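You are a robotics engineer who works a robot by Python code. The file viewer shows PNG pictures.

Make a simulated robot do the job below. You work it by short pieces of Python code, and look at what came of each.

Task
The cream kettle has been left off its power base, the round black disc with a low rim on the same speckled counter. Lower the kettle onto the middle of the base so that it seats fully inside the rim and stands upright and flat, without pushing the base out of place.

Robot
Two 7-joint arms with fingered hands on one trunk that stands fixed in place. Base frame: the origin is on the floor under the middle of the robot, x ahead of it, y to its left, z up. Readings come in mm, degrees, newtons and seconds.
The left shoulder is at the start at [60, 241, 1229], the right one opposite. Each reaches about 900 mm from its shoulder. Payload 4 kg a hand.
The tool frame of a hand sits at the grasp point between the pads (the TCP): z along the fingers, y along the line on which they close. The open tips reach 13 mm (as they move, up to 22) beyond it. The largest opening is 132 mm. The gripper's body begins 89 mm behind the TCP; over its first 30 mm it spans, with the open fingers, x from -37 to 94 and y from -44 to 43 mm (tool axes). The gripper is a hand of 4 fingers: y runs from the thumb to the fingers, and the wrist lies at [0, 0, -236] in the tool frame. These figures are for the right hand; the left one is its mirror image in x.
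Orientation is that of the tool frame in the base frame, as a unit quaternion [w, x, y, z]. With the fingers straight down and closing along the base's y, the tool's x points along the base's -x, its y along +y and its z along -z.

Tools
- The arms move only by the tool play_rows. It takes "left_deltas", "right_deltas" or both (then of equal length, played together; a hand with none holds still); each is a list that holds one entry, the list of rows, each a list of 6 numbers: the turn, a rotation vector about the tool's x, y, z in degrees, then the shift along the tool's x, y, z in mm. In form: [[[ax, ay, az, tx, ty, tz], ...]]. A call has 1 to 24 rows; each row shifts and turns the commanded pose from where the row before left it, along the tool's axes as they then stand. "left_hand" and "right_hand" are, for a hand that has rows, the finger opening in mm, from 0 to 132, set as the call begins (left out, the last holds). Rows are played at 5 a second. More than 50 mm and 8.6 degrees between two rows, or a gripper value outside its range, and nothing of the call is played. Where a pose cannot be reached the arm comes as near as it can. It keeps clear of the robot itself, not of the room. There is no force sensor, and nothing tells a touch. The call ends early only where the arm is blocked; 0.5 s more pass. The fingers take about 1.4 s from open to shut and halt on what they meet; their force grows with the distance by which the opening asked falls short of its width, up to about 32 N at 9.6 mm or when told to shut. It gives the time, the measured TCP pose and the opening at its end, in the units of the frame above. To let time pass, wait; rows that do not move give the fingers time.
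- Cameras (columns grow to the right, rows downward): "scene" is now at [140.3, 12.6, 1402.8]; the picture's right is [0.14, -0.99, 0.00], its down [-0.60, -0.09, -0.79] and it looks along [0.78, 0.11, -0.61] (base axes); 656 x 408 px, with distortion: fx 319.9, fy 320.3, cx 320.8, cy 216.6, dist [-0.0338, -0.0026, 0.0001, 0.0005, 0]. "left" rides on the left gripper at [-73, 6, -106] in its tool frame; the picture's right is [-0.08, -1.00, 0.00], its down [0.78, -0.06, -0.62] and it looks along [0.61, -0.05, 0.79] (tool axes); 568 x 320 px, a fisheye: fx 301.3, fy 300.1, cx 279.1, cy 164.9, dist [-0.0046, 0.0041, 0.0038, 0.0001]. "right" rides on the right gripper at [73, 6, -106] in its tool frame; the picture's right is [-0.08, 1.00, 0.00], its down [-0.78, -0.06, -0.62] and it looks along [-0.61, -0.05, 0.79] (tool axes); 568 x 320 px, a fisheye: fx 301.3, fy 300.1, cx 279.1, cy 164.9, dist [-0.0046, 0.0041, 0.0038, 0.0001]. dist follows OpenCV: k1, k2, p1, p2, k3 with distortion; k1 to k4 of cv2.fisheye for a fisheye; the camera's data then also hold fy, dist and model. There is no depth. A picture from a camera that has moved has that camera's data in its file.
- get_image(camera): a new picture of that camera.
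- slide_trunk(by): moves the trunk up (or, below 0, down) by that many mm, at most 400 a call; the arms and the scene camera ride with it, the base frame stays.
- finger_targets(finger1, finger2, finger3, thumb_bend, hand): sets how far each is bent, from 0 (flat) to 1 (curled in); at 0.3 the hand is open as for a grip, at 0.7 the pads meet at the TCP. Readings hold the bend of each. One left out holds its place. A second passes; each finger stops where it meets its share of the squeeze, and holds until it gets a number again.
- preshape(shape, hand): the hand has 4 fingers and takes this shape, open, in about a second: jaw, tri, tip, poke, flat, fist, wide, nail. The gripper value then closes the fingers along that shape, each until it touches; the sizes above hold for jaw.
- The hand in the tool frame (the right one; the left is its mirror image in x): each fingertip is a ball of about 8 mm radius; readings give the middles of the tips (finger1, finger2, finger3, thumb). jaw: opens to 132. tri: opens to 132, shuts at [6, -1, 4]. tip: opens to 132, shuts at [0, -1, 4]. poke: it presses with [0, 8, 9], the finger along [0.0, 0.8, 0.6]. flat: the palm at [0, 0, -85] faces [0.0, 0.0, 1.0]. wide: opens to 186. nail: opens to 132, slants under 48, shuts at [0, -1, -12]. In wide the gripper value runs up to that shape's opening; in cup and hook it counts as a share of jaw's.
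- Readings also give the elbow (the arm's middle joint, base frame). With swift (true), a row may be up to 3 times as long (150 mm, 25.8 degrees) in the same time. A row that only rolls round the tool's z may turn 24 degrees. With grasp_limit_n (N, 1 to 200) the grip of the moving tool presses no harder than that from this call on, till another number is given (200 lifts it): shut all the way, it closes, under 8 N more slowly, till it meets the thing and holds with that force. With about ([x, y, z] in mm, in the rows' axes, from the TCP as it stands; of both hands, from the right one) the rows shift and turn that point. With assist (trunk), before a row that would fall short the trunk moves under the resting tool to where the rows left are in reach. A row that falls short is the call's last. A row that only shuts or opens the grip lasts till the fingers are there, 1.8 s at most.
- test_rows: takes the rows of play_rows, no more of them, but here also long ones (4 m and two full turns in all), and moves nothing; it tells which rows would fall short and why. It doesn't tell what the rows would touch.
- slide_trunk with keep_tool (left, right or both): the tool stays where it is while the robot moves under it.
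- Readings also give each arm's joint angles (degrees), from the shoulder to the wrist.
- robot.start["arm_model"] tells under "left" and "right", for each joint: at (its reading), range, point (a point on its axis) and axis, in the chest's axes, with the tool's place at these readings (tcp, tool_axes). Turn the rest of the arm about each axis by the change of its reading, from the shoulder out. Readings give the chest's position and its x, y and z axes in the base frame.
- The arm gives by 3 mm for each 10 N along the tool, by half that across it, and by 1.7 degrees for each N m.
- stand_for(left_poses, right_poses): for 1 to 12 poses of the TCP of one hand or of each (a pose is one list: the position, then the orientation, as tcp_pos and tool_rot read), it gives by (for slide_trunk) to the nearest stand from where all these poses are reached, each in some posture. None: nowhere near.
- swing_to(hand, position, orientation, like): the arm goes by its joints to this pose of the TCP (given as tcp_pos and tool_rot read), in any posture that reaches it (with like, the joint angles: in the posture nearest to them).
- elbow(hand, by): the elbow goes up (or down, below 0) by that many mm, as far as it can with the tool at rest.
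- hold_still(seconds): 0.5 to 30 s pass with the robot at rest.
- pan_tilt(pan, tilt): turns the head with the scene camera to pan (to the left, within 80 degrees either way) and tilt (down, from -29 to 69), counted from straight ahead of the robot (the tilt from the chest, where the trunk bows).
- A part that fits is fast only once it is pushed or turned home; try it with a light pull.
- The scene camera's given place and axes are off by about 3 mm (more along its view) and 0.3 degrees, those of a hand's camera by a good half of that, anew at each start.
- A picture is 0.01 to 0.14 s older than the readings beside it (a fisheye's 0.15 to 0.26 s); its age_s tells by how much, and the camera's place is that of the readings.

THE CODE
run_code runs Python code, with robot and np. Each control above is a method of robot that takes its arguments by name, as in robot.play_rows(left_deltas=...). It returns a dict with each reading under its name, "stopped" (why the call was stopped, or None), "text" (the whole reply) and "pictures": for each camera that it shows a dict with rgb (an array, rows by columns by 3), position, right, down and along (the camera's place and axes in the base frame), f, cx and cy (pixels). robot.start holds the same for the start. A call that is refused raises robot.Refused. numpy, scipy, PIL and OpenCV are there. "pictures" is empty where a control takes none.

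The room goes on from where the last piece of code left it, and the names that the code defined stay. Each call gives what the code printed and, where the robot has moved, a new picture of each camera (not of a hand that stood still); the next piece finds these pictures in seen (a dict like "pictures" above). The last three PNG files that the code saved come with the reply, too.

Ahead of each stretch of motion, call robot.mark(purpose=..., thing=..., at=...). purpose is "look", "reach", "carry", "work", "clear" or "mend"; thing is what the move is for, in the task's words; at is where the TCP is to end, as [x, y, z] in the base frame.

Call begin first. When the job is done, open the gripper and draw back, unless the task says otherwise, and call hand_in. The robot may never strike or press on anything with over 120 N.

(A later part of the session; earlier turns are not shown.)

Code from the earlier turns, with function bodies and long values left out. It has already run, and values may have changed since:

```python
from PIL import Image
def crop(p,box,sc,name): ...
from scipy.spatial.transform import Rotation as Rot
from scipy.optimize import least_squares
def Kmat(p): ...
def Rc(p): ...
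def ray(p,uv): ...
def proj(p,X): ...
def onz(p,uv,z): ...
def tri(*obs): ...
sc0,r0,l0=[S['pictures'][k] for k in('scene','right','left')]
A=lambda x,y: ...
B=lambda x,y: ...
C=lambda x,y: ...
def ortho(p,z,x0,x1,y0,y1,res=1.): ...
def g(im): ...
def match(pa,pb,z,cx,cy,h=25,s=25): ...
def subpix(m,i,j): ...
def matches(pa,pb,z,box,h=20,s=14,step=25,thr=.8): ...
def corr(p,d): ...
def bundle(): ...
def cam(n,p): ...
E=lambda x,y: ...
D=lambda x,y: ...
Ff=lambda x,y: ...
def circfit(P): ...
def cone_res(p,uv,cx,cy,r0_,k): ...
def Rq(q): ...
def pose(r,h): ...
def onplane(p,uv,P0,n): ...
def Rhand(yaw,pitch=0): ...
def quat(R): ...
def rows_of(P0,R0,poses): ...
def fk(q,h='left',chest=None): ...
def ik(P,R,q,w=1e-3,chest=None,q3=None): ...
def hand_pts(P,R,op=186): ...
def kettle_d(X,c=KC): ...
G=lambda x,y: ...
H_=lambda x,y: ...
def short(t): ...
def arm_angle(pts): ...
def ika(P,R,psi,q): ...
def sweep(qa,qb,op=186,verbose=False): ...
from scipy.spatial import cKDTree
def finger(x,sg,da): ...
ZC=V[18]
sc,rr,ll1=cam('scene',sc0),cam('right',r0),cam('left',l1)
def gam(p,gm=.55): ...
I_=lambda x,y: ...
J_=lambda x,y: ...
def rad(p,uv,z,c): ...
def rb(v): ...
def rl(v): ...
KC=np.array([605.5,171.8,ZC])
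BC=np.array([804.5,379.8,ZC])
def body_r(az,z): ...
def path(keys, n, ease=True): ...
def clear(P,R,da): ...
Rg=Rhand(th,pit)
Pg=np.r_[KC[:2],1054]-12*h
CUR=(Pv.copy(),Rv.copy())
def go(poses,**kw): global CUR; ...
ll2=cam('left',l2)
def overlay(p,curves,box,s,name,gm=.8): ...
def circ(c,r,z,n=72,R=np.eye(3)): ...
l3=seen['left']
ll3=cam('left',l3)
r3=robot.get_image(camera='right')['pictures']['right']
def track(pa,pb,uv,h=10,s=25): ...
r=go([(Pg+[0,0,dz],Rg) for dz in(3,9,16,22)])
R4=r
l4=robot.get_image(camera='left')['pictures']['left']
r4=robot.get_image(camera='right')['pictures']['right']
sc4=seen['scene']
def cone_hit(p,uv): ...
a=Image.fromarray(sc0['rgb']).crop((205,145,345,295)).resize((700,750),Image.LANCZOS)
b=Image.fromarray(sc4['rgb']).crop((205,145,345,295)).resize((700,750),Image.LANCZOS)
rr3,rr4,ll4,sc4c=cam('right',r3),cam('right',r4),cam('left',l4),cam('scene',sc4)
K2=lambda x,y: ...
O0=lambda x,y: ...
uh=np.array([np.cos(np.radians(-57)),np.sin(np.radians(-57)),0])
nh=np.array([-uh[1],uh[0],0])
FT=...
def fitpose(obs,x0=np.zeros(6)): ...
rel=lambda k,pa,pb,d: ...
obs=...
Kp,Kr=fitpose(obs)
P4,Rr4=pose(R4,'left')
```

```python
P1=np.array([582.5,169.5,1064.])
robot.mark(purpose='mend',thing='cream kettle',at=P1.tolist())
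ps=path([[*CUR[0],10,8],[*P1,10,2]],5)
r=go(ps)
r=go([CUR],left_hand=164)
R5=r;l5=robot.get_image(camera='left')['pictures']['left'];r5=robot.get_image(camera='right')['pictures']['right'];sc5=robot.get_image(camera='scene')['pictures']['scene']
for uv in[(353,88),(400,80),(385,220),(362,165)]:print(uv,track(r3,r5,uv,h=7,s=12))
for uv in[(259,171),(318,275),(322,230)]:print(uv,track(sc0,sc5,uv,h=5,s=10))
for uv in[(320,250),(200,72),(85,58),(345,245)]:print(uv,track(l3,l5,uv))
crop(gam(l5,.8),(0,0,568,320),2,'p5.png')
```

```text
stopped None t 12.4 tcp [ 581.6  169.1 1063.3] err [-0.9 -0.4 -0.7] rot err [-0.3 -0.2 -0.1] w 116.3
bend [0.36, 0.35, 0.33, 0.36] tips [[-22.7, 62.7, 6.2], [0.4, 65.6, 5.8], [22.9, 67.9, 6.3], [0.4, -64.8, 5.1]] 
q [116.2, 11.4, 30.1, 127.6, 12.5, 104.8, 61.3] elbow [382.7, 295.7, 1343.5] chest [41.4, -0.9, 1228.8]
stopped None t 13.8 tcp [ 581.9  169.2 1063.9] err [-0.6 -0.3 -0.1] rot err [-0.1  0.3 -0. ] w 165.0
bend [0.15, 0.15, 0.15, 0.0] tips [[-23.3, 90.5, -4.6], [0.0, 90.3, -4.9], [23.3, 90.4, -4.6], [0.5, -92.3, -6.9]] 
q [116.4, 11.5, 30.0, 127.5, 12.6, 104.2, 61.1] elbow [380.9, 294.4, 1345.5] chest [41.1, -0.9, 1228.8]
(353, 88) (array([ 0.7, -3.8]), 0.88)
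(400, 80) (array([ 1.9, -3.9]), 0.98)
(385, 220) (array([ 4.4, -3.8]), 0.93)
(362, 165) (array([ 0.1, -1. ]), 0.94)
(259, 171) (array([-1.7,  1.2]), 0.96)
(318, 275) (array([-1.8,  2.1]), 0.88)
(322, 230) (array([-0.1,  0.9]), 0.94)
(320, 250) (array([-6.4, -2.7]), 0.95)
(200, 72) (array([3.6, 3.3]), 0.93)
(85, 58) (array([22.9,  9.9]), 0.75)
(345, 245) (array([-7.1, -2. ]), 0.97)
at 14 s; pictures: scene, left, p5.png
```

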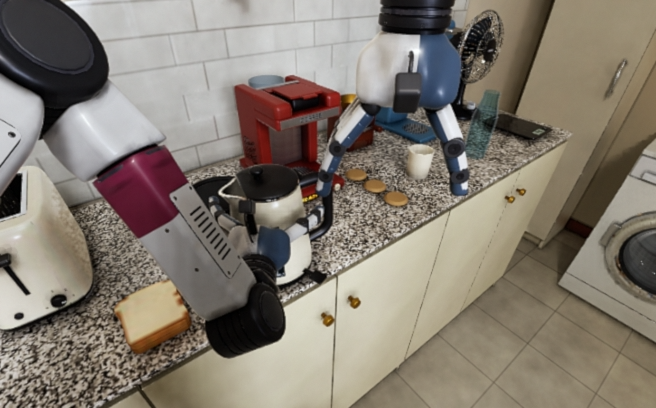

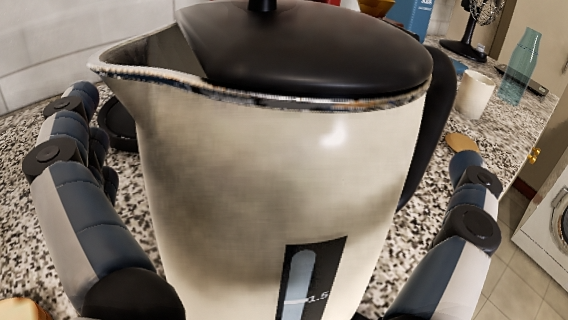

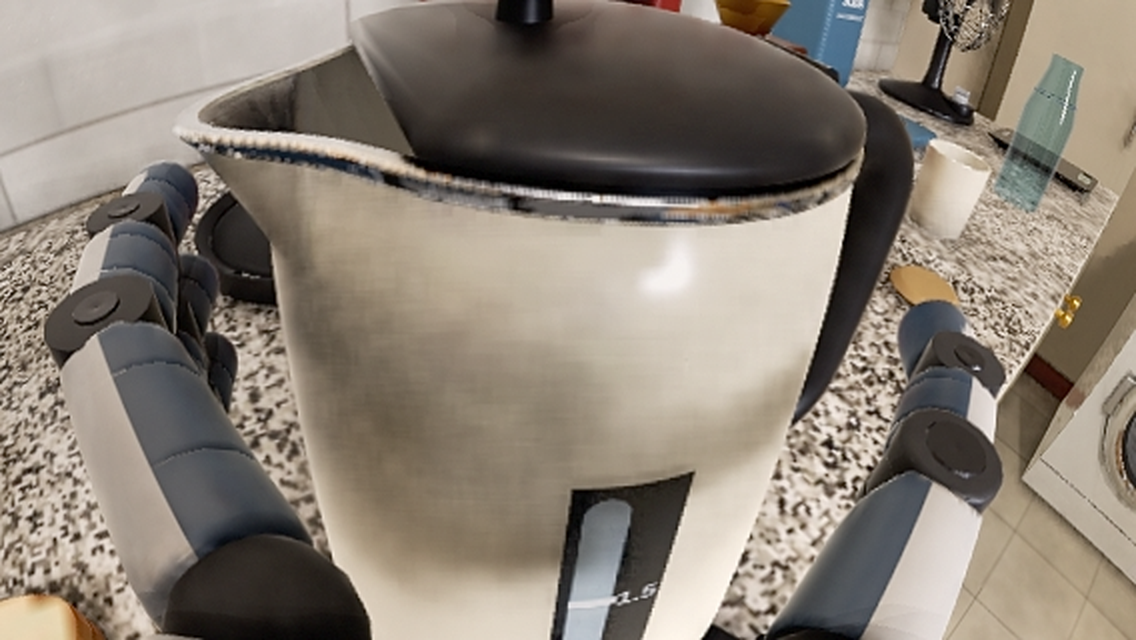

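```python
rr5,ll5,sc5c=cam('right',r5),cam('left',l5),cam('scene',sc5)
obs=[rel('knob',sc,sc5c,(-1.7,1.2)),rel('lever2',sc,sc5c,(-1.8,2.1)),rel('hlow',sc,sc5c,(-.1,.9)),
rel('lever',rr3,rr5,(.7,-3.8)),rel('wbr',rr3,rr5,(1.9,-3.9)),rel('htop',rr3,rr5,(4.4,-3.8)),rel('hlow',rr3,rr5,(.1,-1)),
('spout',ll5,K2(176,131)),('wtl',ll5,K2(573,490)),('wtr',ll5,K2(695,471)),('chord',ll5,K2(413,157))]
Kp,Kr=fitpose(obs)
K5=np.r_[Kp[:2],ZC]
yaw5=np.degrees(Rot.from_matrix(Kr).as_rotvec()[2])
for nm,p,c,dy,pts in[('l5',ll5,K5,yaw5,[K2(176,131),K2(190,150),K2(215,175),K2(245,205),K2(272,240),K2(280,300)]),('l2',ll2,KC,0,[K2(135,110),K2(150,128),K2(180,150),K2(215,190),K2(252,238),K2(262,280)]),('sc',sc,KC,0,[E(45,290),E(75,320),E(100,348),E(130,380)])]:
    a=np.radians(123.5+dy);u=np.array([np.cos(a),np.sin(a),0]);n=np.array([-u[1],u[0],0])
    print(nm,[(round((X-c)@u),round(X[2])) for X in[onplane(p,uv,c,n) for uv in pts]])
def handle_pts(c,azd,rt=121,zt=1096,zb=962,rc=22):
    a=np.radians(azd);u=np.array([np.cos(a),np.sin(a),0])
    L=[(s,zt) for s in np.arange(60,rt-rc,4)]+[(rt-rc+rc*np.sin(t),zt-rc+rc*np.cos(t)) for t in np.linspace(0,np.pi/2,8)]+[(rt,z) for z in np.arange(zt-rc,zb+rc,-5)]+[(rt-rc+rc*np.cos(t),zb+rc-rc*np.sin(t)) for t in np.linspace(0,np.pi/2,8)]+[(s,zb) for s in np.arange(rt-rc,75,-4)]
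    return np.array([np.r_[c[:2],0]+u*s+[0,0,z] for s,z in L])
overlay(rr,[(handle_pts(KC,-56.5,rt=119),(255,0,0))],(335,130,440,245),8,'q1.png')
overlay(sc,[(handle_pts(KC,-56.5,rt=119),(255,0,0))],(285,155,345,250),9,'q2.png')
overlay(ll5,[(handle_pts(K5,-56.5+yaw5,rt=119),(255,0,0))],(380,20,500,230),5,'q3.png')
```

```text
foot centre [601.7 170.6 914.5] rotvec [-0.7 -0.7 -0.6] tilt 1.0 toward 133 lowest edge above counter -2.0 
res [-0.4  0.8  1.4 -0.   0.2  0.1 -0.8 -0.7 -1.8 -0.6 -3.  -0.4 -0.4 -2.3 -2.5 -2.9  0.  -2.   0.4 -2.  -0.3  3.7]
l5 [(84, 1104), (82, 1100), (78, 1094), (73, 1086), (69, 1077), (70, 1061)]
l2 [(81, 1106), (79, 1102), (75, 1096), (71, 1086), (66, 1074), (67, 1064)]
sc [(81, 1111), (76, 1102), (72, 1094), (67, 1084)]
at 14 s; pictures: q1.png, q2.png, q3.png
```

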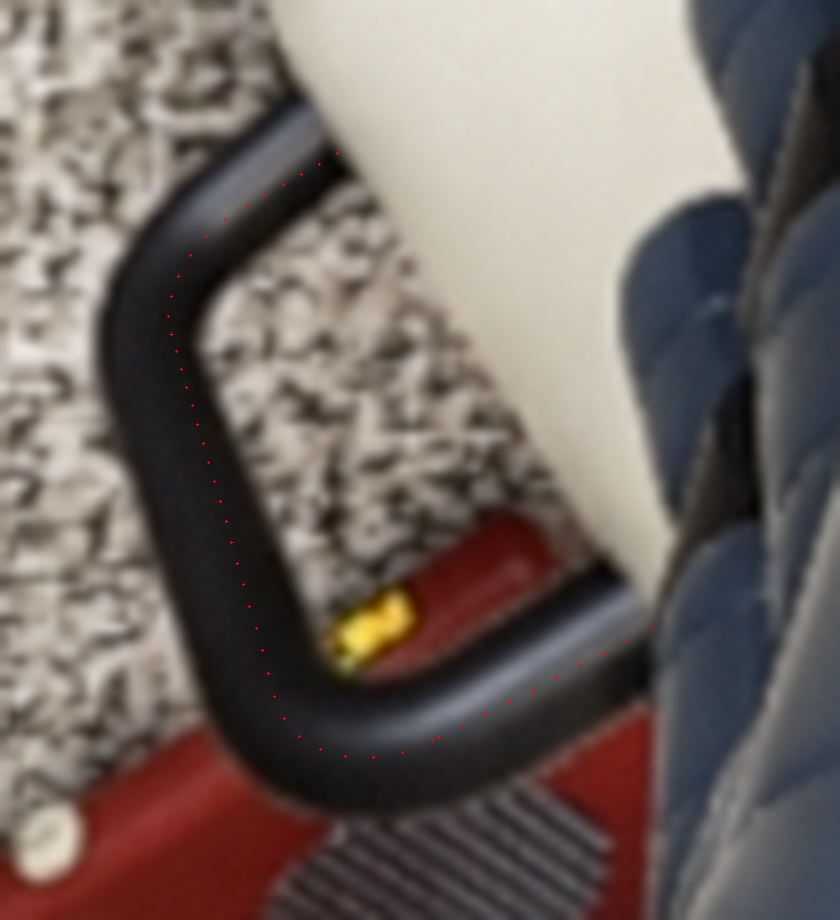

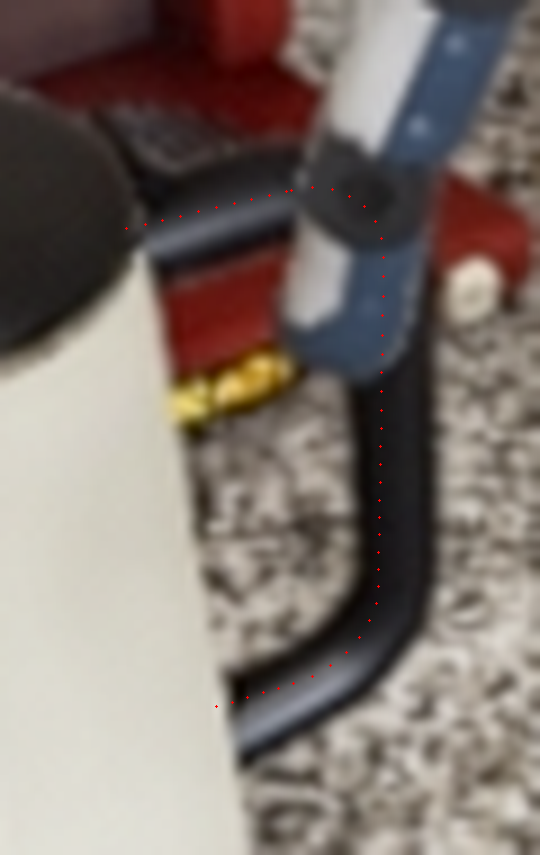

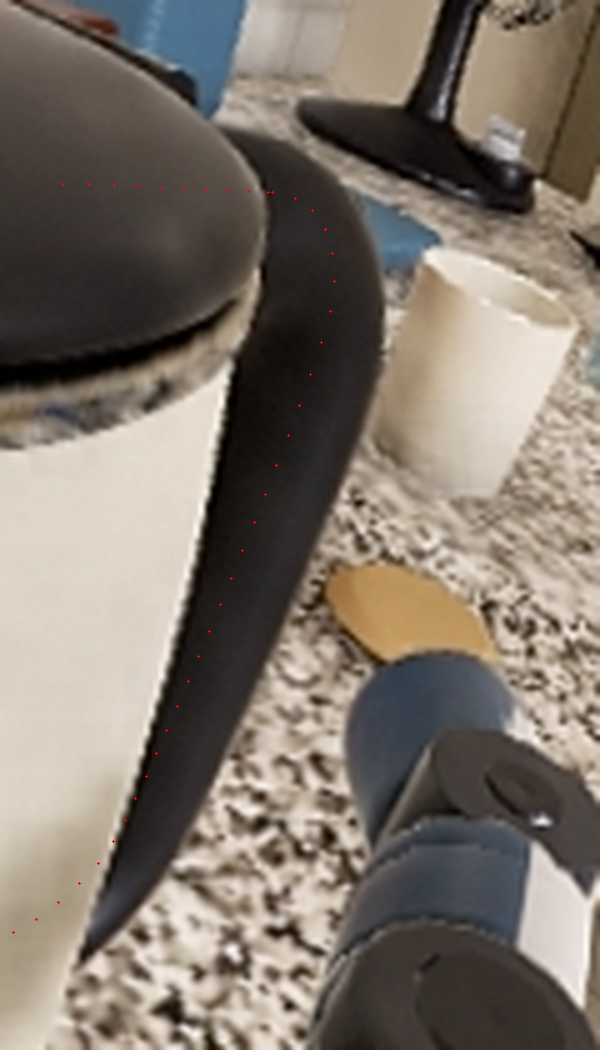

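```python
def fitflat(obs):
    def f(v):
        Rk=Rot.from_euler('z',v[2],degrees=True).as_matrix()
        return np.concatenate([proj(p,KC+[v[0],v[1],0]+Rk@(FT[k]-KC))-uv for k,p,uv in obs])
    o=least_squares(f,np.zeros(3));print('flat fit',KC[:2]+o.x[:2],o.x[2],o.fun);return o.x
fitflat(obs[:7]);fitflat(obs[7:])
sil5=[K2(*q) for q in[(283,320),(300,420),(322,520),(838,240),(818,330),(790,440),(755,530),(725,595)]]
sil2=[K2(*q) for q in[(270,310),(295,420),(322,520),(868,250),(845,330),(800,430),(755,520),(720,590)]]
for p,s_ in((ll2,sil2),(ll5,sil5)):
    o=least_squares(lambda v:cone_res(p,s_,v[0],v[1],80.5,-.105)[:,0],[600,170],diff_step=1e-3);print(o.x,o.fun)
def Rhand(yaw,pitch=0,roll=0):
    y,p=np.radians([yaw,pitch]); z=np.array([np.cos(y)*np.cos(p),np.sin(y)*np.cos(p),-np.sin(p)]); yy=np.array([-np.sin(y),np.cos(y),0])
    return np.c_[np.cross(yy,z),yy,z]@Rot.from_euler('z',-roll,degrees=True).as_matrix()   # roll>0: finger side down
print(Rhand(0,0,4)[:,1].round(3).tolist())
K5=np.array([600.5,171,ZC])
for th2,pit2 in((36,3),(36,6)):
    ps=[]
    for s in np.linspace(0,1,7)[1:]:
        y_=10+(th2-10)*s;R_=Rhand(y_,2+(pit2-2)*s,4*s);ps.append((np.r_[K5[:2],1064+2*s]+(-18+20*s)*Rhand(y_)[:,2],R_))
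    Pg2,Rg2=ps[-1];q=np.array(R5['left_joint angles'])
    for psi in(35,20):
        q,e=ika(Pg2,Rg2,psi,q);print(psi,q.round(),round(e,1),fk(q)[2][3].round(),fk(q)[2][5].round())
    Rd2=Rhand(th2-27,pit2,4);Pd2=np.r_[BC[:2],1090]
    print(th2,pit2,short(robot.test_rows(left_deltas=[rows_of(*CUR,ps+[(Pg2+[0,0,30],Rg2),(Pg2+[25,25,55],Rhand(th2-4,pit2,4)),(Pd2+[0,0,30],Rd2),(Pd2,Rd2),(Pd2-90*Rd2[:,2],Rd2)])])))
```

```text
flat fit [601.3 173.6] 0.2141779571990166 [-0.3 -0.4  0.6 -0.8 -1.2 -0.1  0.7  0.2 -0.4  0.1 -2.1  0.5  1.5 -2. ]
flat fit [598.2 171.9] -0.7841748055112079 [-3.9 -7.2  0.1  0.1  1.6  0.5  0.6  0.2]
[604.4 172.4] [ 0.  -0.1  0.1 -0.9  0.4  0.  -0.2  0.7]
[598.1 173.3] [ 0.5  0.  -0.6 -1.7 -0.8  1.   1.   0.4]
[0.0, 0.998, -0.07]
35 [115.  -1.  36. 108.  47. 107.  67.] 0.0 [ 385.  215. 1338.] [ 411.   33. 1078.]
20 [121. -11.  28. 108.  57.  97.  74.] 0.0 [ 364.  160. 1367.] [ 411.   33. 1078.]
36 3 every row is in reach
35 [117.  -1.  37. 109.  49. 104.  66.] 0.0 [ 382.  219. 1348.] [ 412.   34. 1091.]
20 [123. -11.  28. 109.  58.  94.  74.] 0.0 [ 361.  164. 1377.] [ 412.   34. 1091.]
36 6 every row is in reach
at 14 s; pictures: scene
```

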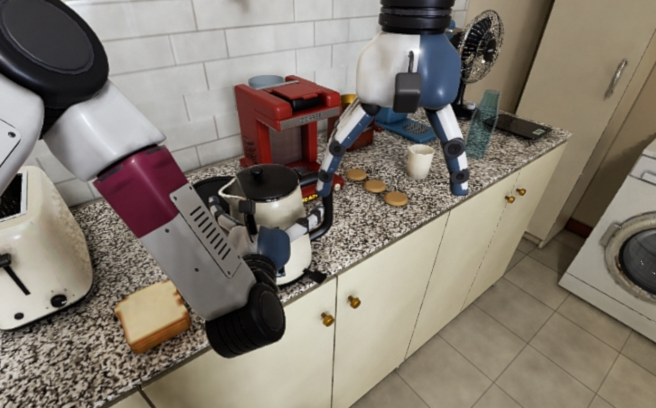

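```python
K5=np.array([599.5,173,ZC]);HAZ=-57
def body_r(az,z):
    da=np.abs((az-123+180)%360-180); return 80.5-.105*(z-ZC)+21*np.clip((z-1074)/34,0,1)*np.clip(1-da/38,0,1)**1.1
az,zz=np.meshgrid(np.arange(-180,180,1.),np.arange(980,1110,1.))
rr_=body_r(az,zz);SURF=np.c_[(K5[0]+rr_*np.cos(np.radians(az))).ravel(),(K5[1]+rr_*np.sin(np.radians(az))).ravel(),zz.ravel()];KT=cKDTree(SURF)
HP=handle_pts(K5,HAZ,rt=121,zt=1094.5);HT=cKDTree(HP)
def clear2(P,R,da):
    o=[]
    for x,sg in((-23,1),(0,1),(23,1),(0,-1)):
        p,r_,_=finger(x,sg,da);X=P+p@R.T;o.append(round((KT.query(X)[0]-r_).min()))
    o.append(round((HT.query(X)[0]-r_-10.5).min()));return o
print(finger(0,1,10.3)[0][-1],finger(0,-1,10.3)[0][-1])
th2,pit2,rol2=36,4,4
def seg_d(a,b,X):
    t=np.clip((X-a)@(b-a)/((b-a)@(b-a)),0,1);return np.linalg.norm(X-a-t[:,None]*(b-a),axis=1).min()
Pr,Rr_=pose(R5,'right');RF=np.vstack([Pr+finger(x,1,0)[0]@Rr_.T for x in(-23,0,23)])
def regrip(s):
    y_=10+(th2-10)*s;R_=Rhand(y_,2+(pit2-2)*s,rol2*s);h_=Rhand(y_)
    e0=(CUR[0]-K5)@Rhand(10)
    return np.r_[K5[:2],1064+2*s]+(e0[2]*(1-s)+2*s)*h_[:,2]+(e0[1]*(1-s)+1.5*s)*h_[:,1],R_
q=np.array(R5['left_joint angles']);print(arm_angle(fk(q)[2]))
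ps=[regrip(s) for s in(.1,.27,.48,.68,.85,.96,1)]
Pg2,Rg2=ps[-1]
for P_,R_ in [regrip(0)]+ps+[(Pg2+[0,0,15],Rg2),(Pg2+[8,8,35],Rhand(th2-3,pit2,rol2))]:
    q,e=ika(P_,R_,30,q);pts=fk(q)[2];print(P_.round(),clear2(P_,R_,10.3),'forearm axis to right fingers',round(seg_d(pts[4],pts[5],RF)),q.round())
for x,sg in((-23,1),(0,1),(23,1),(0,-1)):
    for da in np.arange(10,-10,-.2):
        p,r_,ids=finger(x,sg,da);X=Pg2+p@Rg2.T;d,ix=KT.query(X);k=(d-r_+3).argmin()
        if d[k]<r_[k]-3:break
    c=SURF[ix[k]]-K5;print(f'link {ids[k]:.2f} behind {abs((np.degrees(np.arctan2(c[1],c[0]))-th2+180)%360-180)-90:.0f} z {c[2]+ZC:.0f} tip',p[-1],'gap to bar',round((HT.query(X)[0]-r_-10.5).min(),1))
pts=fk(np.array(R5['left_joint angles']))[2];ax=pts[5]-pts[4];n=np.cross(ax,pts[5]-sc5c['position']);n/=np.linalg.norm(n)
overlay(sc5c,[(np.array([pts[4]+ax*t+n*o for t in np.linspace(0,1,25)]),c) for o,c in((0,(255,0,0)),(45,(0,255,0)),(-45,(0,255,0)))],(0,60,400,380),2,'s.png')
```

```text
[ 0.  90.5 -4.4] [  0.  -91.9  -5.4]
36.09188085665548
[ 582.  170. 1064.] [11, 19, 17, 20, 46] forearm axis to right fingers 146 [119.   7.  27. 127.  16. 103.  67.]
[ 585.  169. 1064.] [10, 18, 16, 19, 41] forearm axis to right fingers 136 [119.   5.  28. 126.  20. 103.  68.]
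[ 588.  169. 1065.] [10, 17, 14, 17, 32] forearm axis to right fingers 119 [119.   3.  29. 123.  27. 103.  69.]
[ 592.  170. 1065.] [11, 15, 13, 14, 21] forearm axis to right fingers 100 [119.   1.  31. 120.  35. 103.  69.]
[ 595.  172. 1065.] [12, 13, 11, 12, 12] forearm axis to right fingers 82 [119.  -1.  32. 116.  41. 103.  70.]
[ 598.  174. 1066.] [12, 12, 9, 10, 6] forearm axis to right fingers 69 [118.  -3.  33. 113.  47. 103.  70.]
[ 600.  175. 1066.] [12, 11, 8, 8, 3] forearm axis to right fingers 60 [118.  -4.  33. 110.  50. 103.  70.]
[ 600.  175. 1066.] [12, 10, 8, 8, 3] forearm axis to right fingers 57 [118.  -4.  33. 109.  51. 103.  70.]
[ 600.  175. 1081.] [8, 12, 9, 9, -12] forearm axis to right fingers 53 [120.  -3.  34. 111.  51. 103.  68.]
[ 608.  183. 1101.] [6, 4, 6, 2, -5] forearm axis to right fingers 58 [123.   0.  34. 114.  47. 100.  66.]
link 2.55 behind 0 z 1086 tip [-23.   72.3   5.8] gap to bar 103.5
link 1.73 behind 19 z 1063 tip [ 0.  71.6  6. ] gap to bar 105.6
link 1.73 behind 21 z 1040 tip [23.  76.   4.1] gap to bar 112.6
link 1.64 behind 22 z 1072 tip [  0.  -76.3   4. ] gap to bar 4.2
at 14 s; pictures: s.png
```

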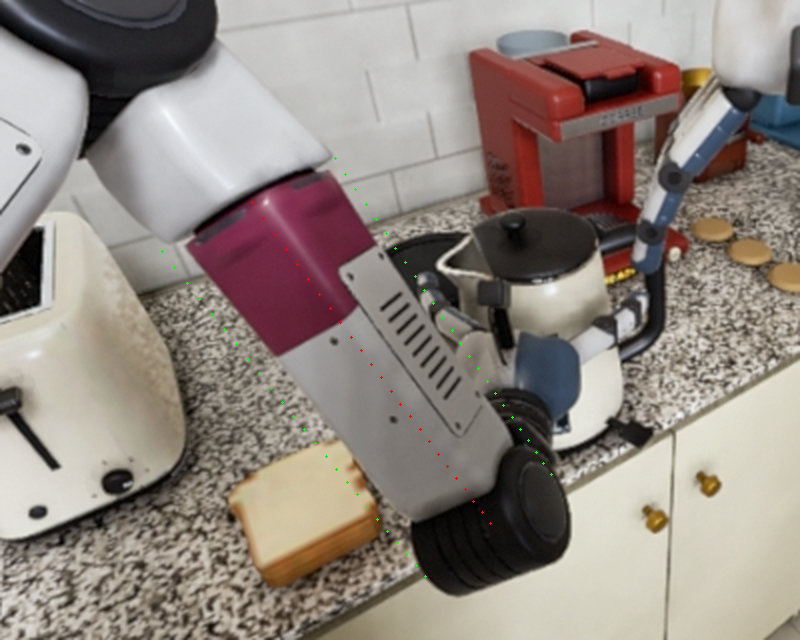

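```python
def regrip(s):
    y_=10+(th2-10)*s;R_=Rhand(y_,2+(pit2-2)*s,rol2*s);h_=Rhand(y_)
    e0=(CUR[0]-K5)@Rhand(10)
    return np.r_[K5[:2],1064]+(e0[2]*(1-s)+0*s)*h_[:,2]+(e0[1]*(1-s)+1.5*s)*h_[:,1],R_
ss=(.08,.24,.45,.66,.84,.95,1);ps=[regrip(s) for s in ss];Pg2,Rg2=ps[-1]
print([clear2(*p,10.3) for p in ps])
rrows=[[0,0,0,0,float(-d),0] for d in(8,16,18,16,8,4,0)]
t=robot.test_rows(left_deltas=[rows_of(*CUR,ps)],right_deltas=[rrows]);print(t['text'])
assert 'fall short' not in t['text']
robot.mark(purpose='mend',thing='cream kettle',at=Pg2.round().tolist())
r=go(ps,right_deltas=[rrows])
R6=r;l6=robot.get_image(camera='left')['pictures']['left'];r6=robot.get_image(camera='right')['pictures']['right'];sc6=robot.get_image(camera='scene')['pictures']['scene']
crop(gam(l6,.8),(0,0,568,320),2,'p6.png');crop(gam(r6,.7),(330,40,500,260),5,'r6.png')
```

```text
[[11, 18, 16, 19, 42], [11, 17, 15, 17, 34], [11, 16, 13, 15, 24], [13, 14, 11, 13, 14], [13, 13, 10, 11, 8], [13, 12, 9, 10, 6], [13, 11, 9, 9, 5]]
every row is in reach
left fingertips at the last pose, as now bent (base frame): [[542.0, 246.0, 1081.0], [541.0, 244.0, 1058.0], [541.0, 242.0, 1035.0], [647.0, 96.0, 1071.0]]
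right fingertips at the last pose, as now bent (base frame): [[437.0, -20.0, 1208.0], [460.0, -20.0, 1208.0], [483.0, -20.0, 1208.0], [460.0, -169.0, 1209.0]]
stopped None t 15.7 tcp [ 598.7  173.9 1063.2] err [ 0.1 -0.3 -0.8] rot err [-0.  -0.1  0.1] w 164.5
bend [0.15, 0.15, 0.15, 0.01] tips [[-23.3, 90.5, -4.6], [0.0, 90.3, -4.9], [23.3, 90.4, -4.6], [0.5, -92.3, -6.9]] 
q [113.7, 0.8, 38.2, 109.6, 45.3, 108.5, 65.4] elbow [387.1, 227.8, 1331.6] chest [40.2, -0.3, 1230.9]
at 16 s; pictures: scene, right, left, p6.png, r6.png
```

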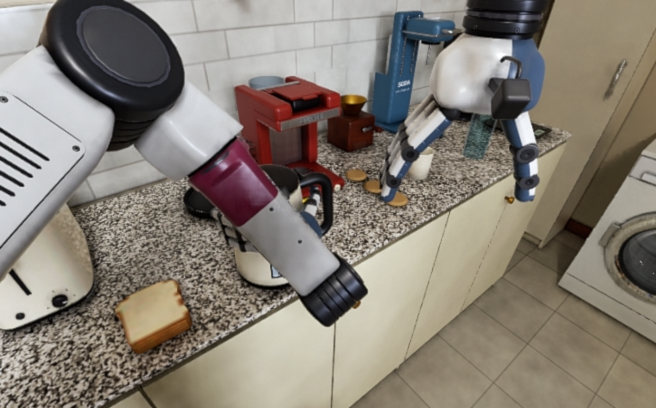

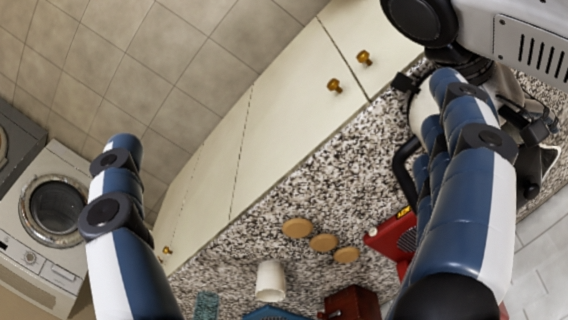

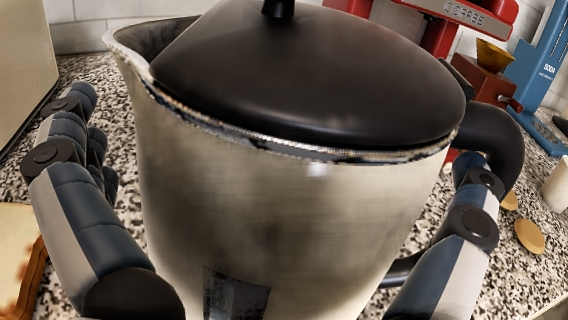

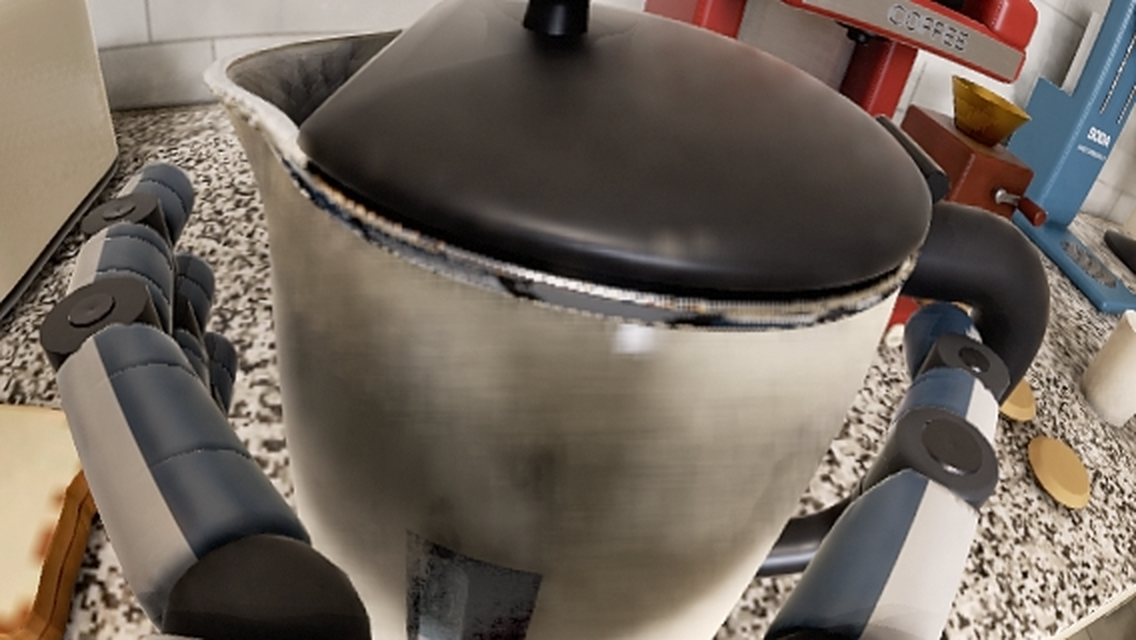

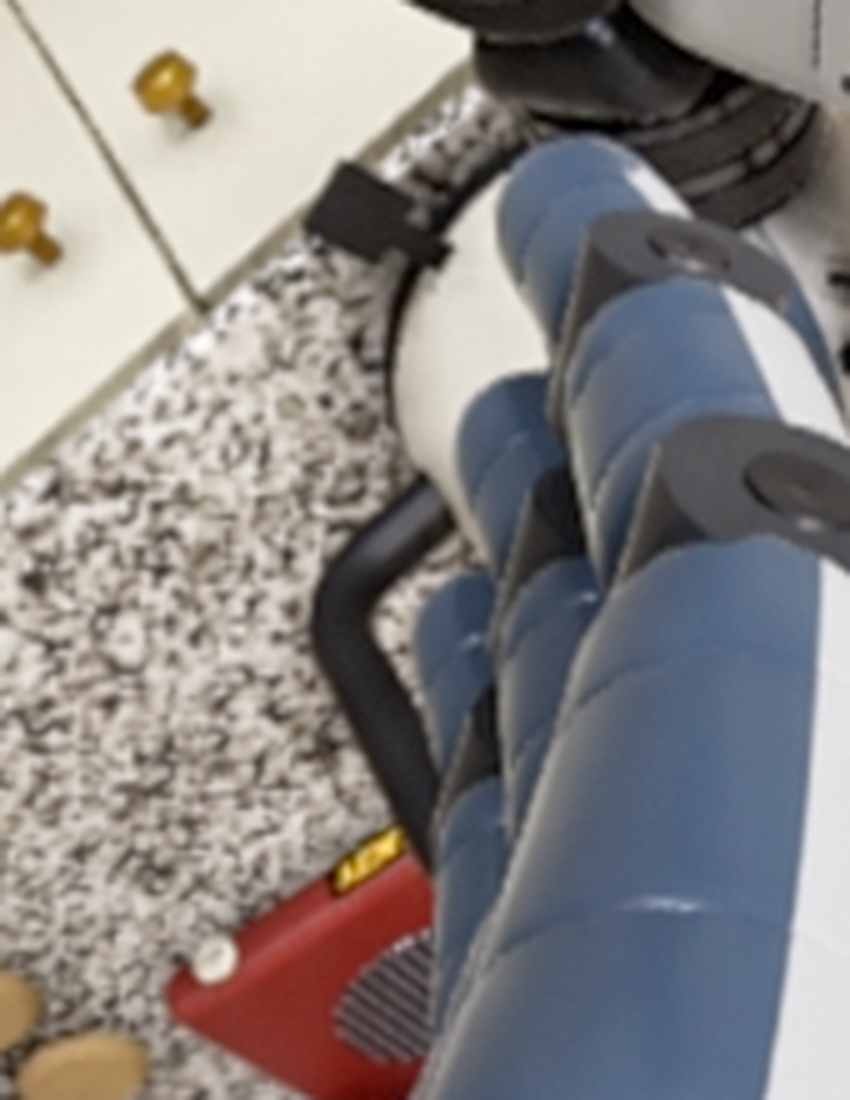

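```python
ll6,sc6c,rr6=cam('left',l6),cam('scene',sc6),cam('right',r6)
P6,Rr6=pose(R6,'left')
sil6=[K2(*q) for q in[(274,300),(281,390),(296,490),(880,335),(848,410),(810,490),(765,560),(735,610)]]
o=least_squares(lambda v:cone_res(ll6,sil6,v[0],v[1],80.5,-.105)[:,0],[600,170],diff_step=1e-3);print(o.x,o.fun)
x6=fitflat([('spout',ll6,K2(204,80)),('wtl',ll6,K2(408,531)),('wtr',ll6,K2(543,574)),('chord',ll6,K2(297,140))])
print('axis in tool',(np.r_[o.x,1064]-P6)@Rr6)
tips=P6+np.array(R6['left_fingertips'])@Rr6.T
overlay(ll6,[(HP,(255,0,0)),(tips,(0,255,0))],(400,60,568,320),4,'u1.png')
overlay(sc6c,[(HP,(255,0,0)),(tips,(0,255,0))],(280,155,350,250),10,'u2.png',gm=.6)
```

```text
[602.2 173.7] [ 0.   0.2 -0.2 -1.3 -0.6  0.6  0.2  1.1]
flat fit [600.4 174.5] 1.9505260209938964 [-3.  -9.5 -2.8  0.   0.7 -0.9  3.3  5.7]
axis in tool [-0.8 -2.3  2.6]
at 16 s; pictures: u1.png, u2.png
```

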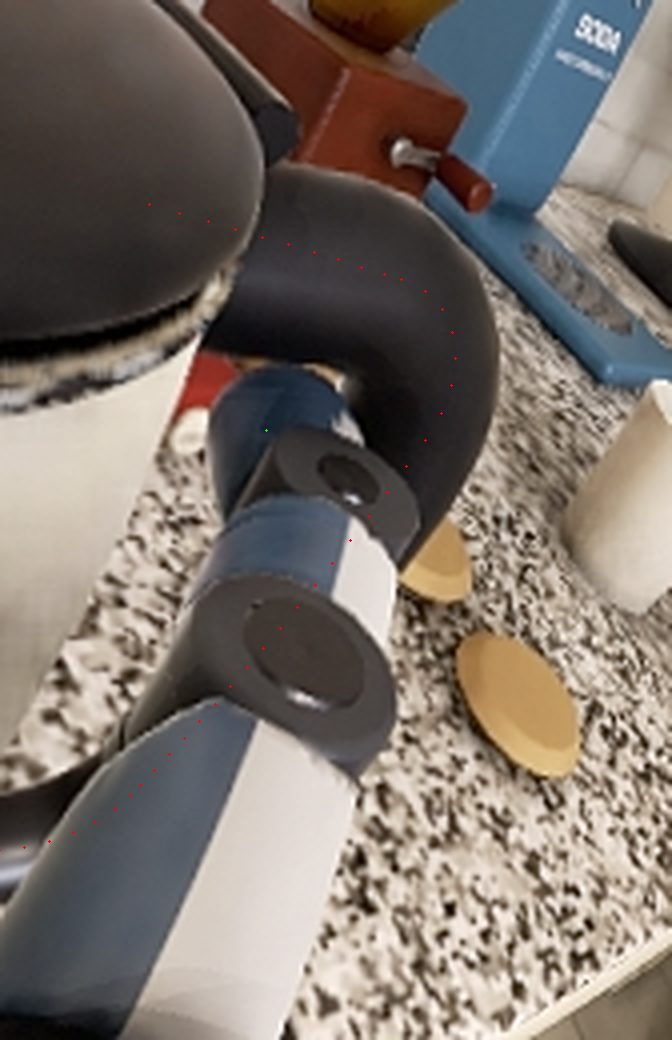

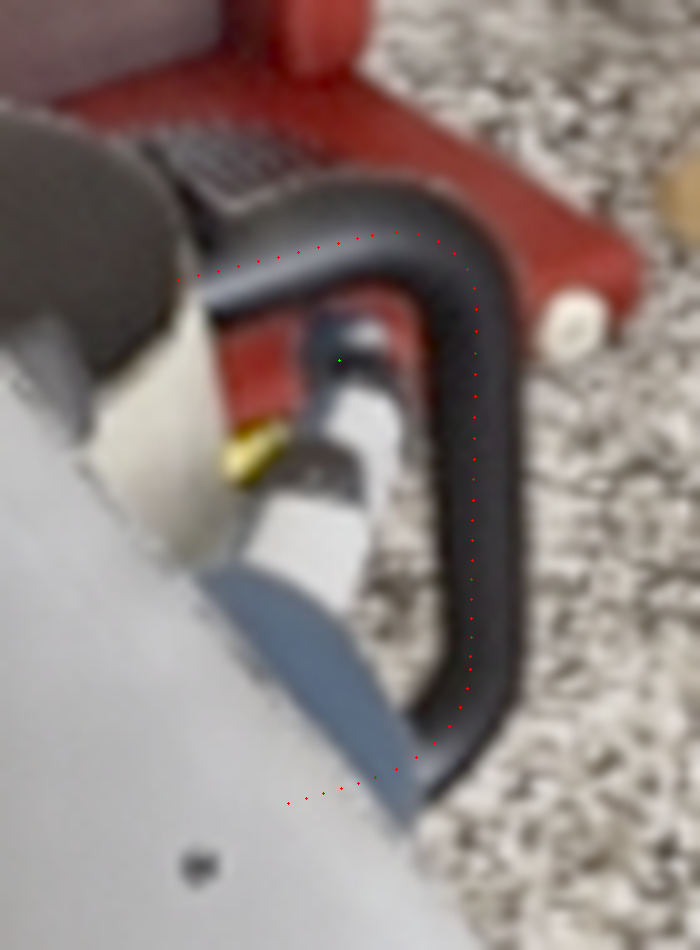

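```python
hg=Rhand(th2)
Pg3=Pg2+3*hg[:,2]-1*hg[:,1]+[0,0,2.5]
r=go([(Pg3,Rg2),(Pg3,Rg2)],left_hand=0)
R7=r;l7=robot.get_image(camera='left')['pictures']['left'];r7=robot.get_image(camera='right')['pictures']['right'];sc7=robot.get_image(camera='scene')['pictures']['scene']
crop(gam(l7,.8),(0,0,568,320),2,'p7.png');crop(gam(sc7,.6),(210,150,350,300),6,'s7.png')
for uv in[(403,82),(402,152)]:print(uv,track(r6,r7,uv,h=7,s=8))
```

```text
stopped None t 16.6 tcp [ 600.6  174.2 1064.8] err [-1.  -1.  -1.7] rot err [0.3 0.  0.1] w 150.2
bend [0.23, 0.25, 0.23, 0.13] tips [[-23.0, 81.4, 1.1], [-0.3, 80.2, 1.8], [22.6, 81.9, 0.7], [0.0, -84.9, -2.9]] 
q [115.1, -0.1, 37.1, 109.5, 46.5, 106.9, 65.8] elbow [384.7, 218.5, 1337.2] chest [40.5, -0.2, 1229.6]
(403, 82) (array([0.5, 0.6]), 0.97)
(402, 152) (array([0.3, 1.1]), 0.97)
at 17 s; pictures: scene, left, p7.png, s7.png
```

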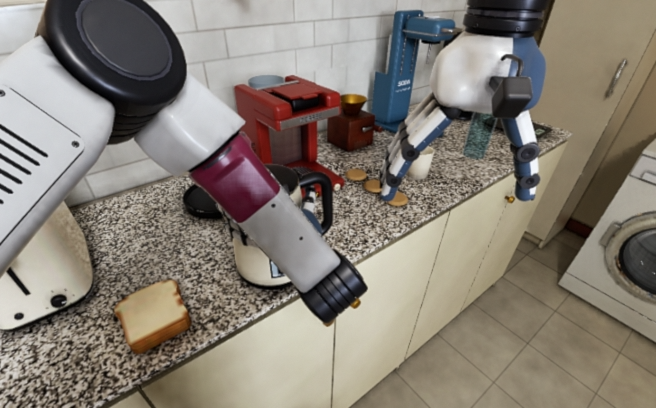

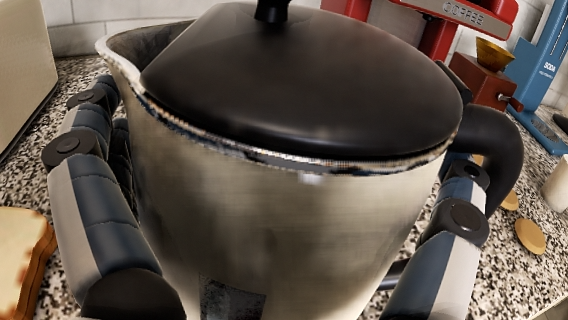

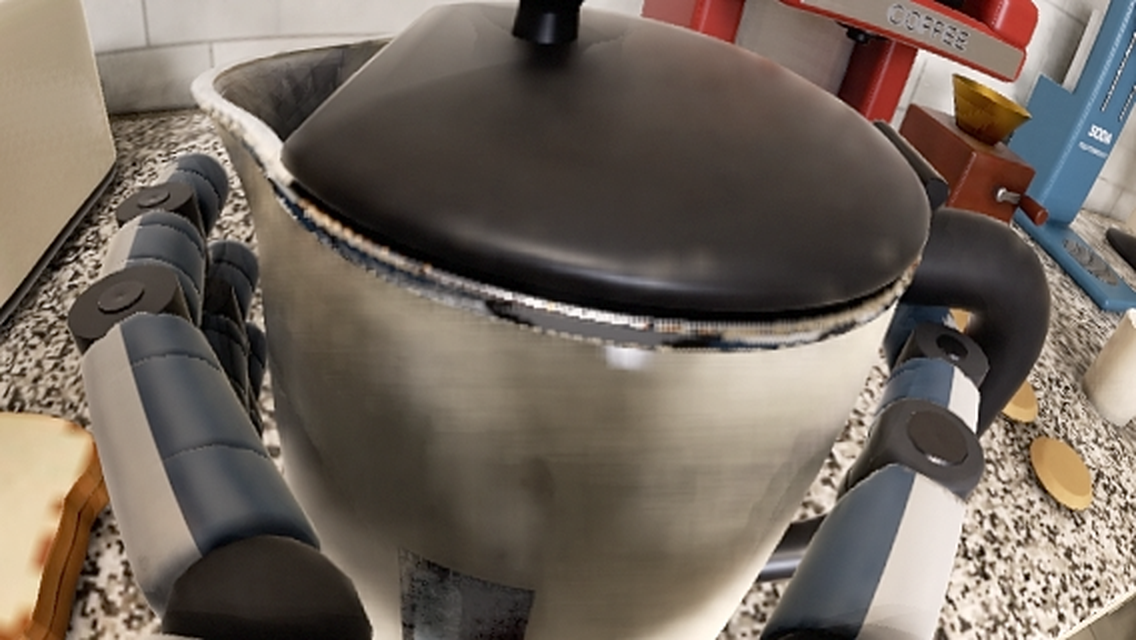

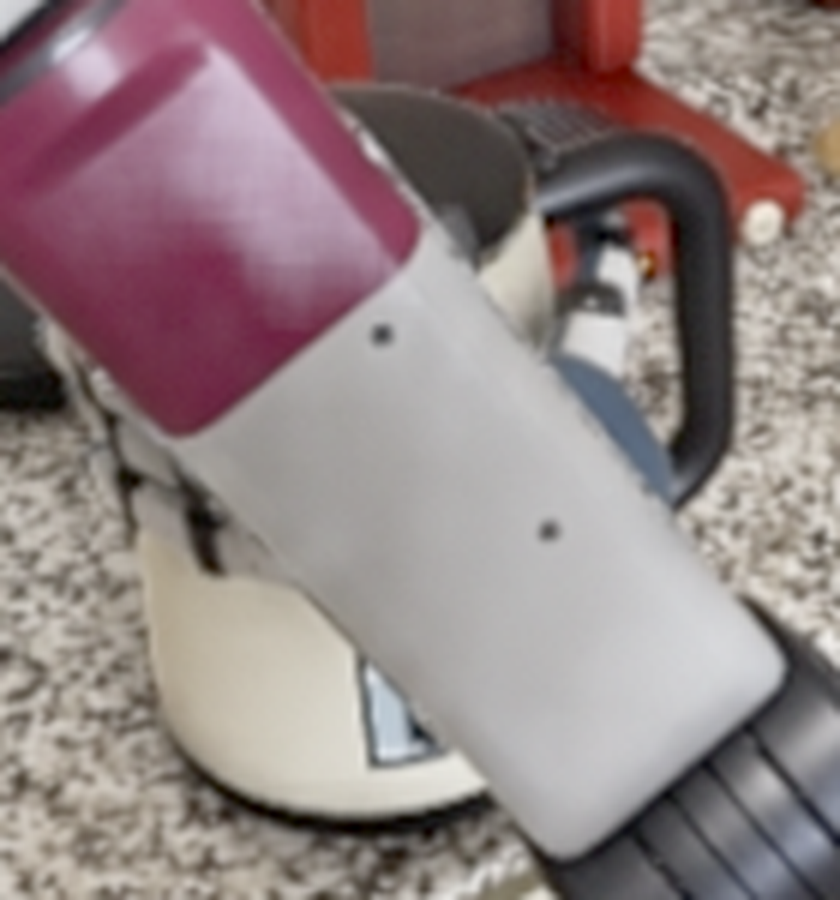

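```python
r=robot.hold_still(seconds=1.0)
print({k:r[k] for k in('time_s','left_tcp_pos','left_grip_width','left_bend','left_fingertips')})
R7=r;l7=robot.get_image(camera='left')['pictures']['left'];r7=robot.get_image(camera='right')['pictures']['right'];sc7=robot.get_image(camera='scene')['pictures']['scene']
crop(gam(l7,.8),(0,0,568,320),2,'p7b.png');crop(gam(sc7,.6),(210,150,350,300),6,'s7b.png')
for uv in[(403,82),(402,152)]:print(uv,track(r6,r7,uv,h=7,s=8))
```

```text
{'time_s': 17.9, 'left_tcp_pos': [600.5, 175.6, 1065.5], 'left_grip_width': 126.4, 'left_bend': [0.35, 0.33, 0.29, 0.31], 'left_fingertips': [[-22.5, 64.7, 5.1], [0.1, 68.9, 4.7], [23.5, 75.6, 3.5], [-0.4, -71.6, 4.5]]}
(403, 82) (array([0.5, 0.6]), 0.97)
(402, 152) (array([0.2, 1. ]), 0.98)
at 18 s; pictures: scene, left, p7b.png, s7b.png
```

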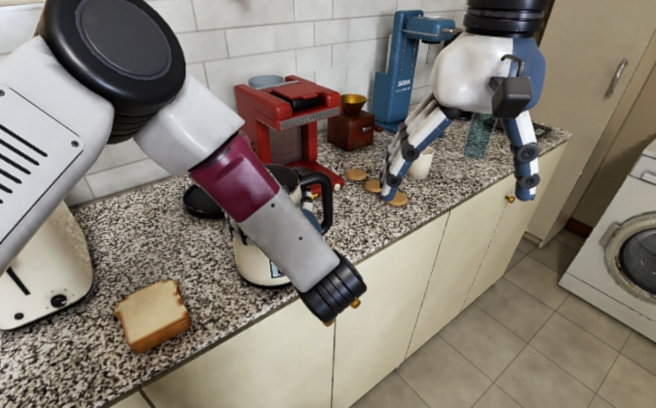

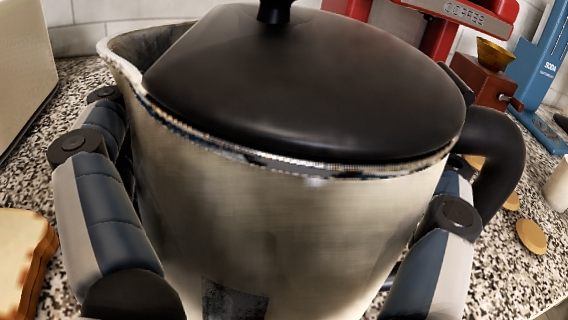

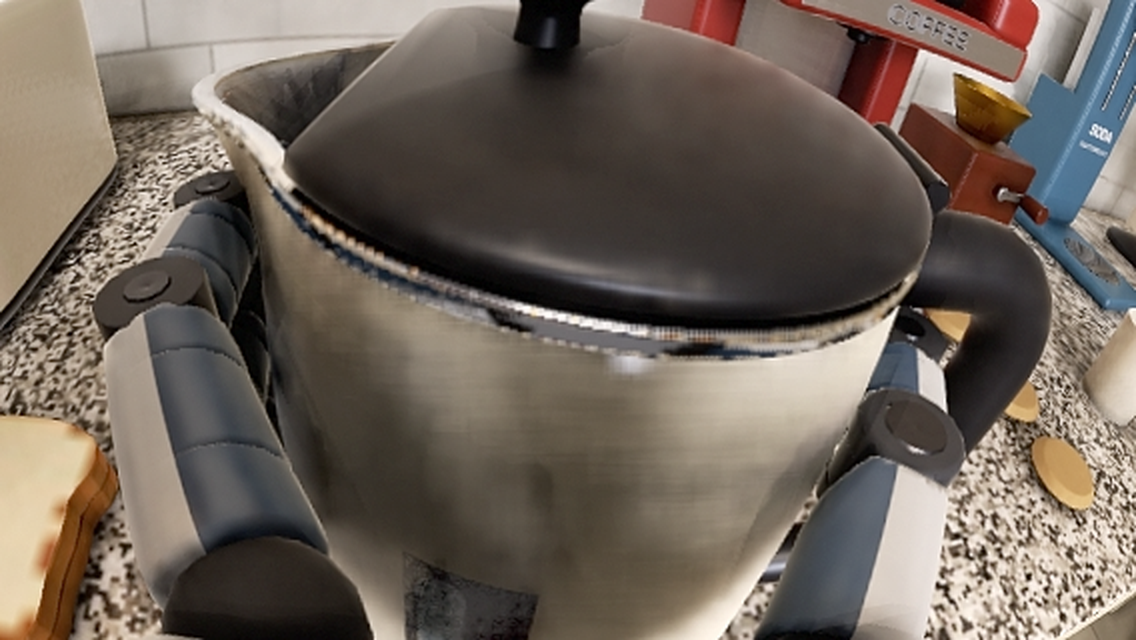

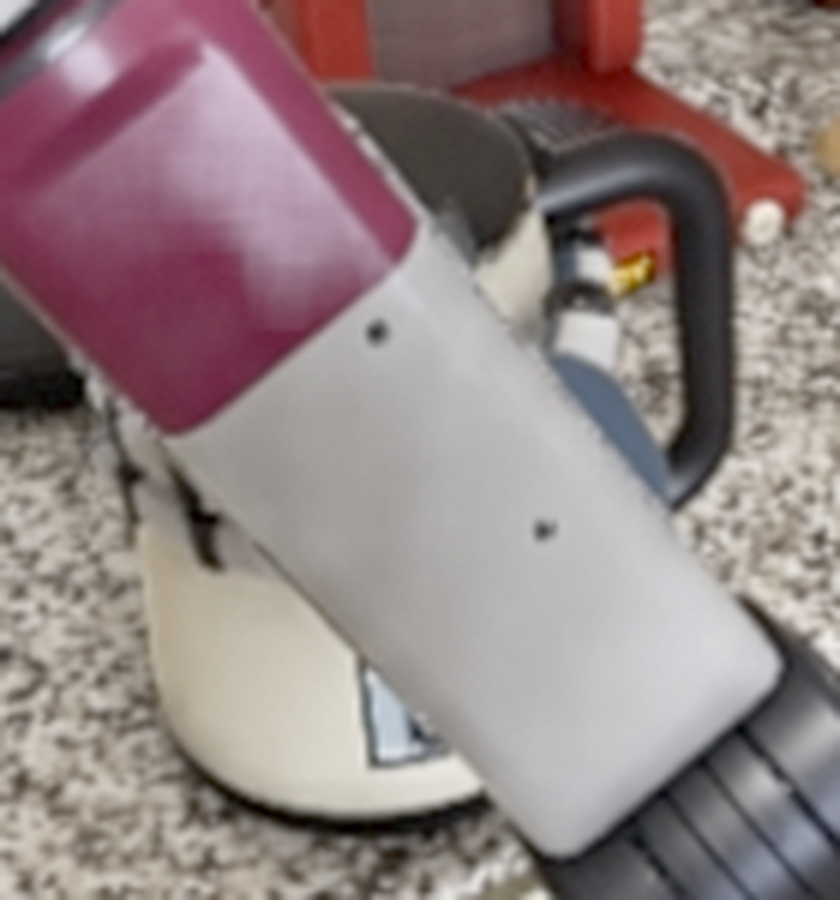

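```python
robot.mark(purpose='carry',thing='cream kettle',at=[804,380,1088])
r=go([(Pg3+[0,0,dz],Rg2) for dz in(3,8,14,19,22)])
R8=r;l8=robot.get_image(camera='left')['pictures']['left'];r8=robot.get_image(camera='right')['pictures']['right'];sc8=robot.get_image(camera='scene')['pictures']['scene']
crop(gam(l8,.8),(0,0,568,320),2,'p8.png');crop(gam(sc8,.6),(210,150,350,300),6,'s8.png')
for uv in[(403,82),(402,152),(532,188),(552,152)]:print(uv,track(r7,r8,uv,h=7,s=14))
for uv in[(205,280),(265,296),(143,82),(103,45),(274,14),(468,100),(250,160)]:print(uv,track(l7,l8,uv))
```

```text
stopped None t 19.4 tcp [ 602.4  175.1 1088.3] err [ 0.8 -0.1 -0.2] rot err [ 0.3  0.2 -0. ] w 123.6
bend [0.36, 0.33, 0.31, 0.32] tips [[-22.9, 64.3, 5.9], [-0.4, 68.8, 5.8], [22.1, 73.9, 4.7], [-0.3, -69.4, 4.9]] 
q [121.6, -3.9, 33.8, 111.0, 52.5, 101.5, 68.3] elbow [369.3, 200.9, 1373.9] chest [41.3, 0.5, 1228.8]
(403, 82) (array([5.6, 6.8]), 0.92)
(402, 152) (array([ 1.9, 11.8]), 0.73)
(532, 188) (array([ 9.8, 12.9]), 0.96)
(552, 152) (array([ -5.7, -11.2]), 0.7)
(205, 280) (array([-5. , 15.9]), 0.87)
(265, 296) (array([-2.3, -0.4]), 0.92)
(143, 82) (array([-2.,  2.]), 0.98)
(103, 45) (array([-0.9,  1.7]), 0.93)
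(274, 14) (array([-2.5,  1.2]), 0.96)
(468, 100) (array([-2.2,  0.3]), 0.92)
(250, 160) (array([-1.7,  2.7]), 0.87)
at 19 s; pictures: scene, left, p8.png, s8.png
```

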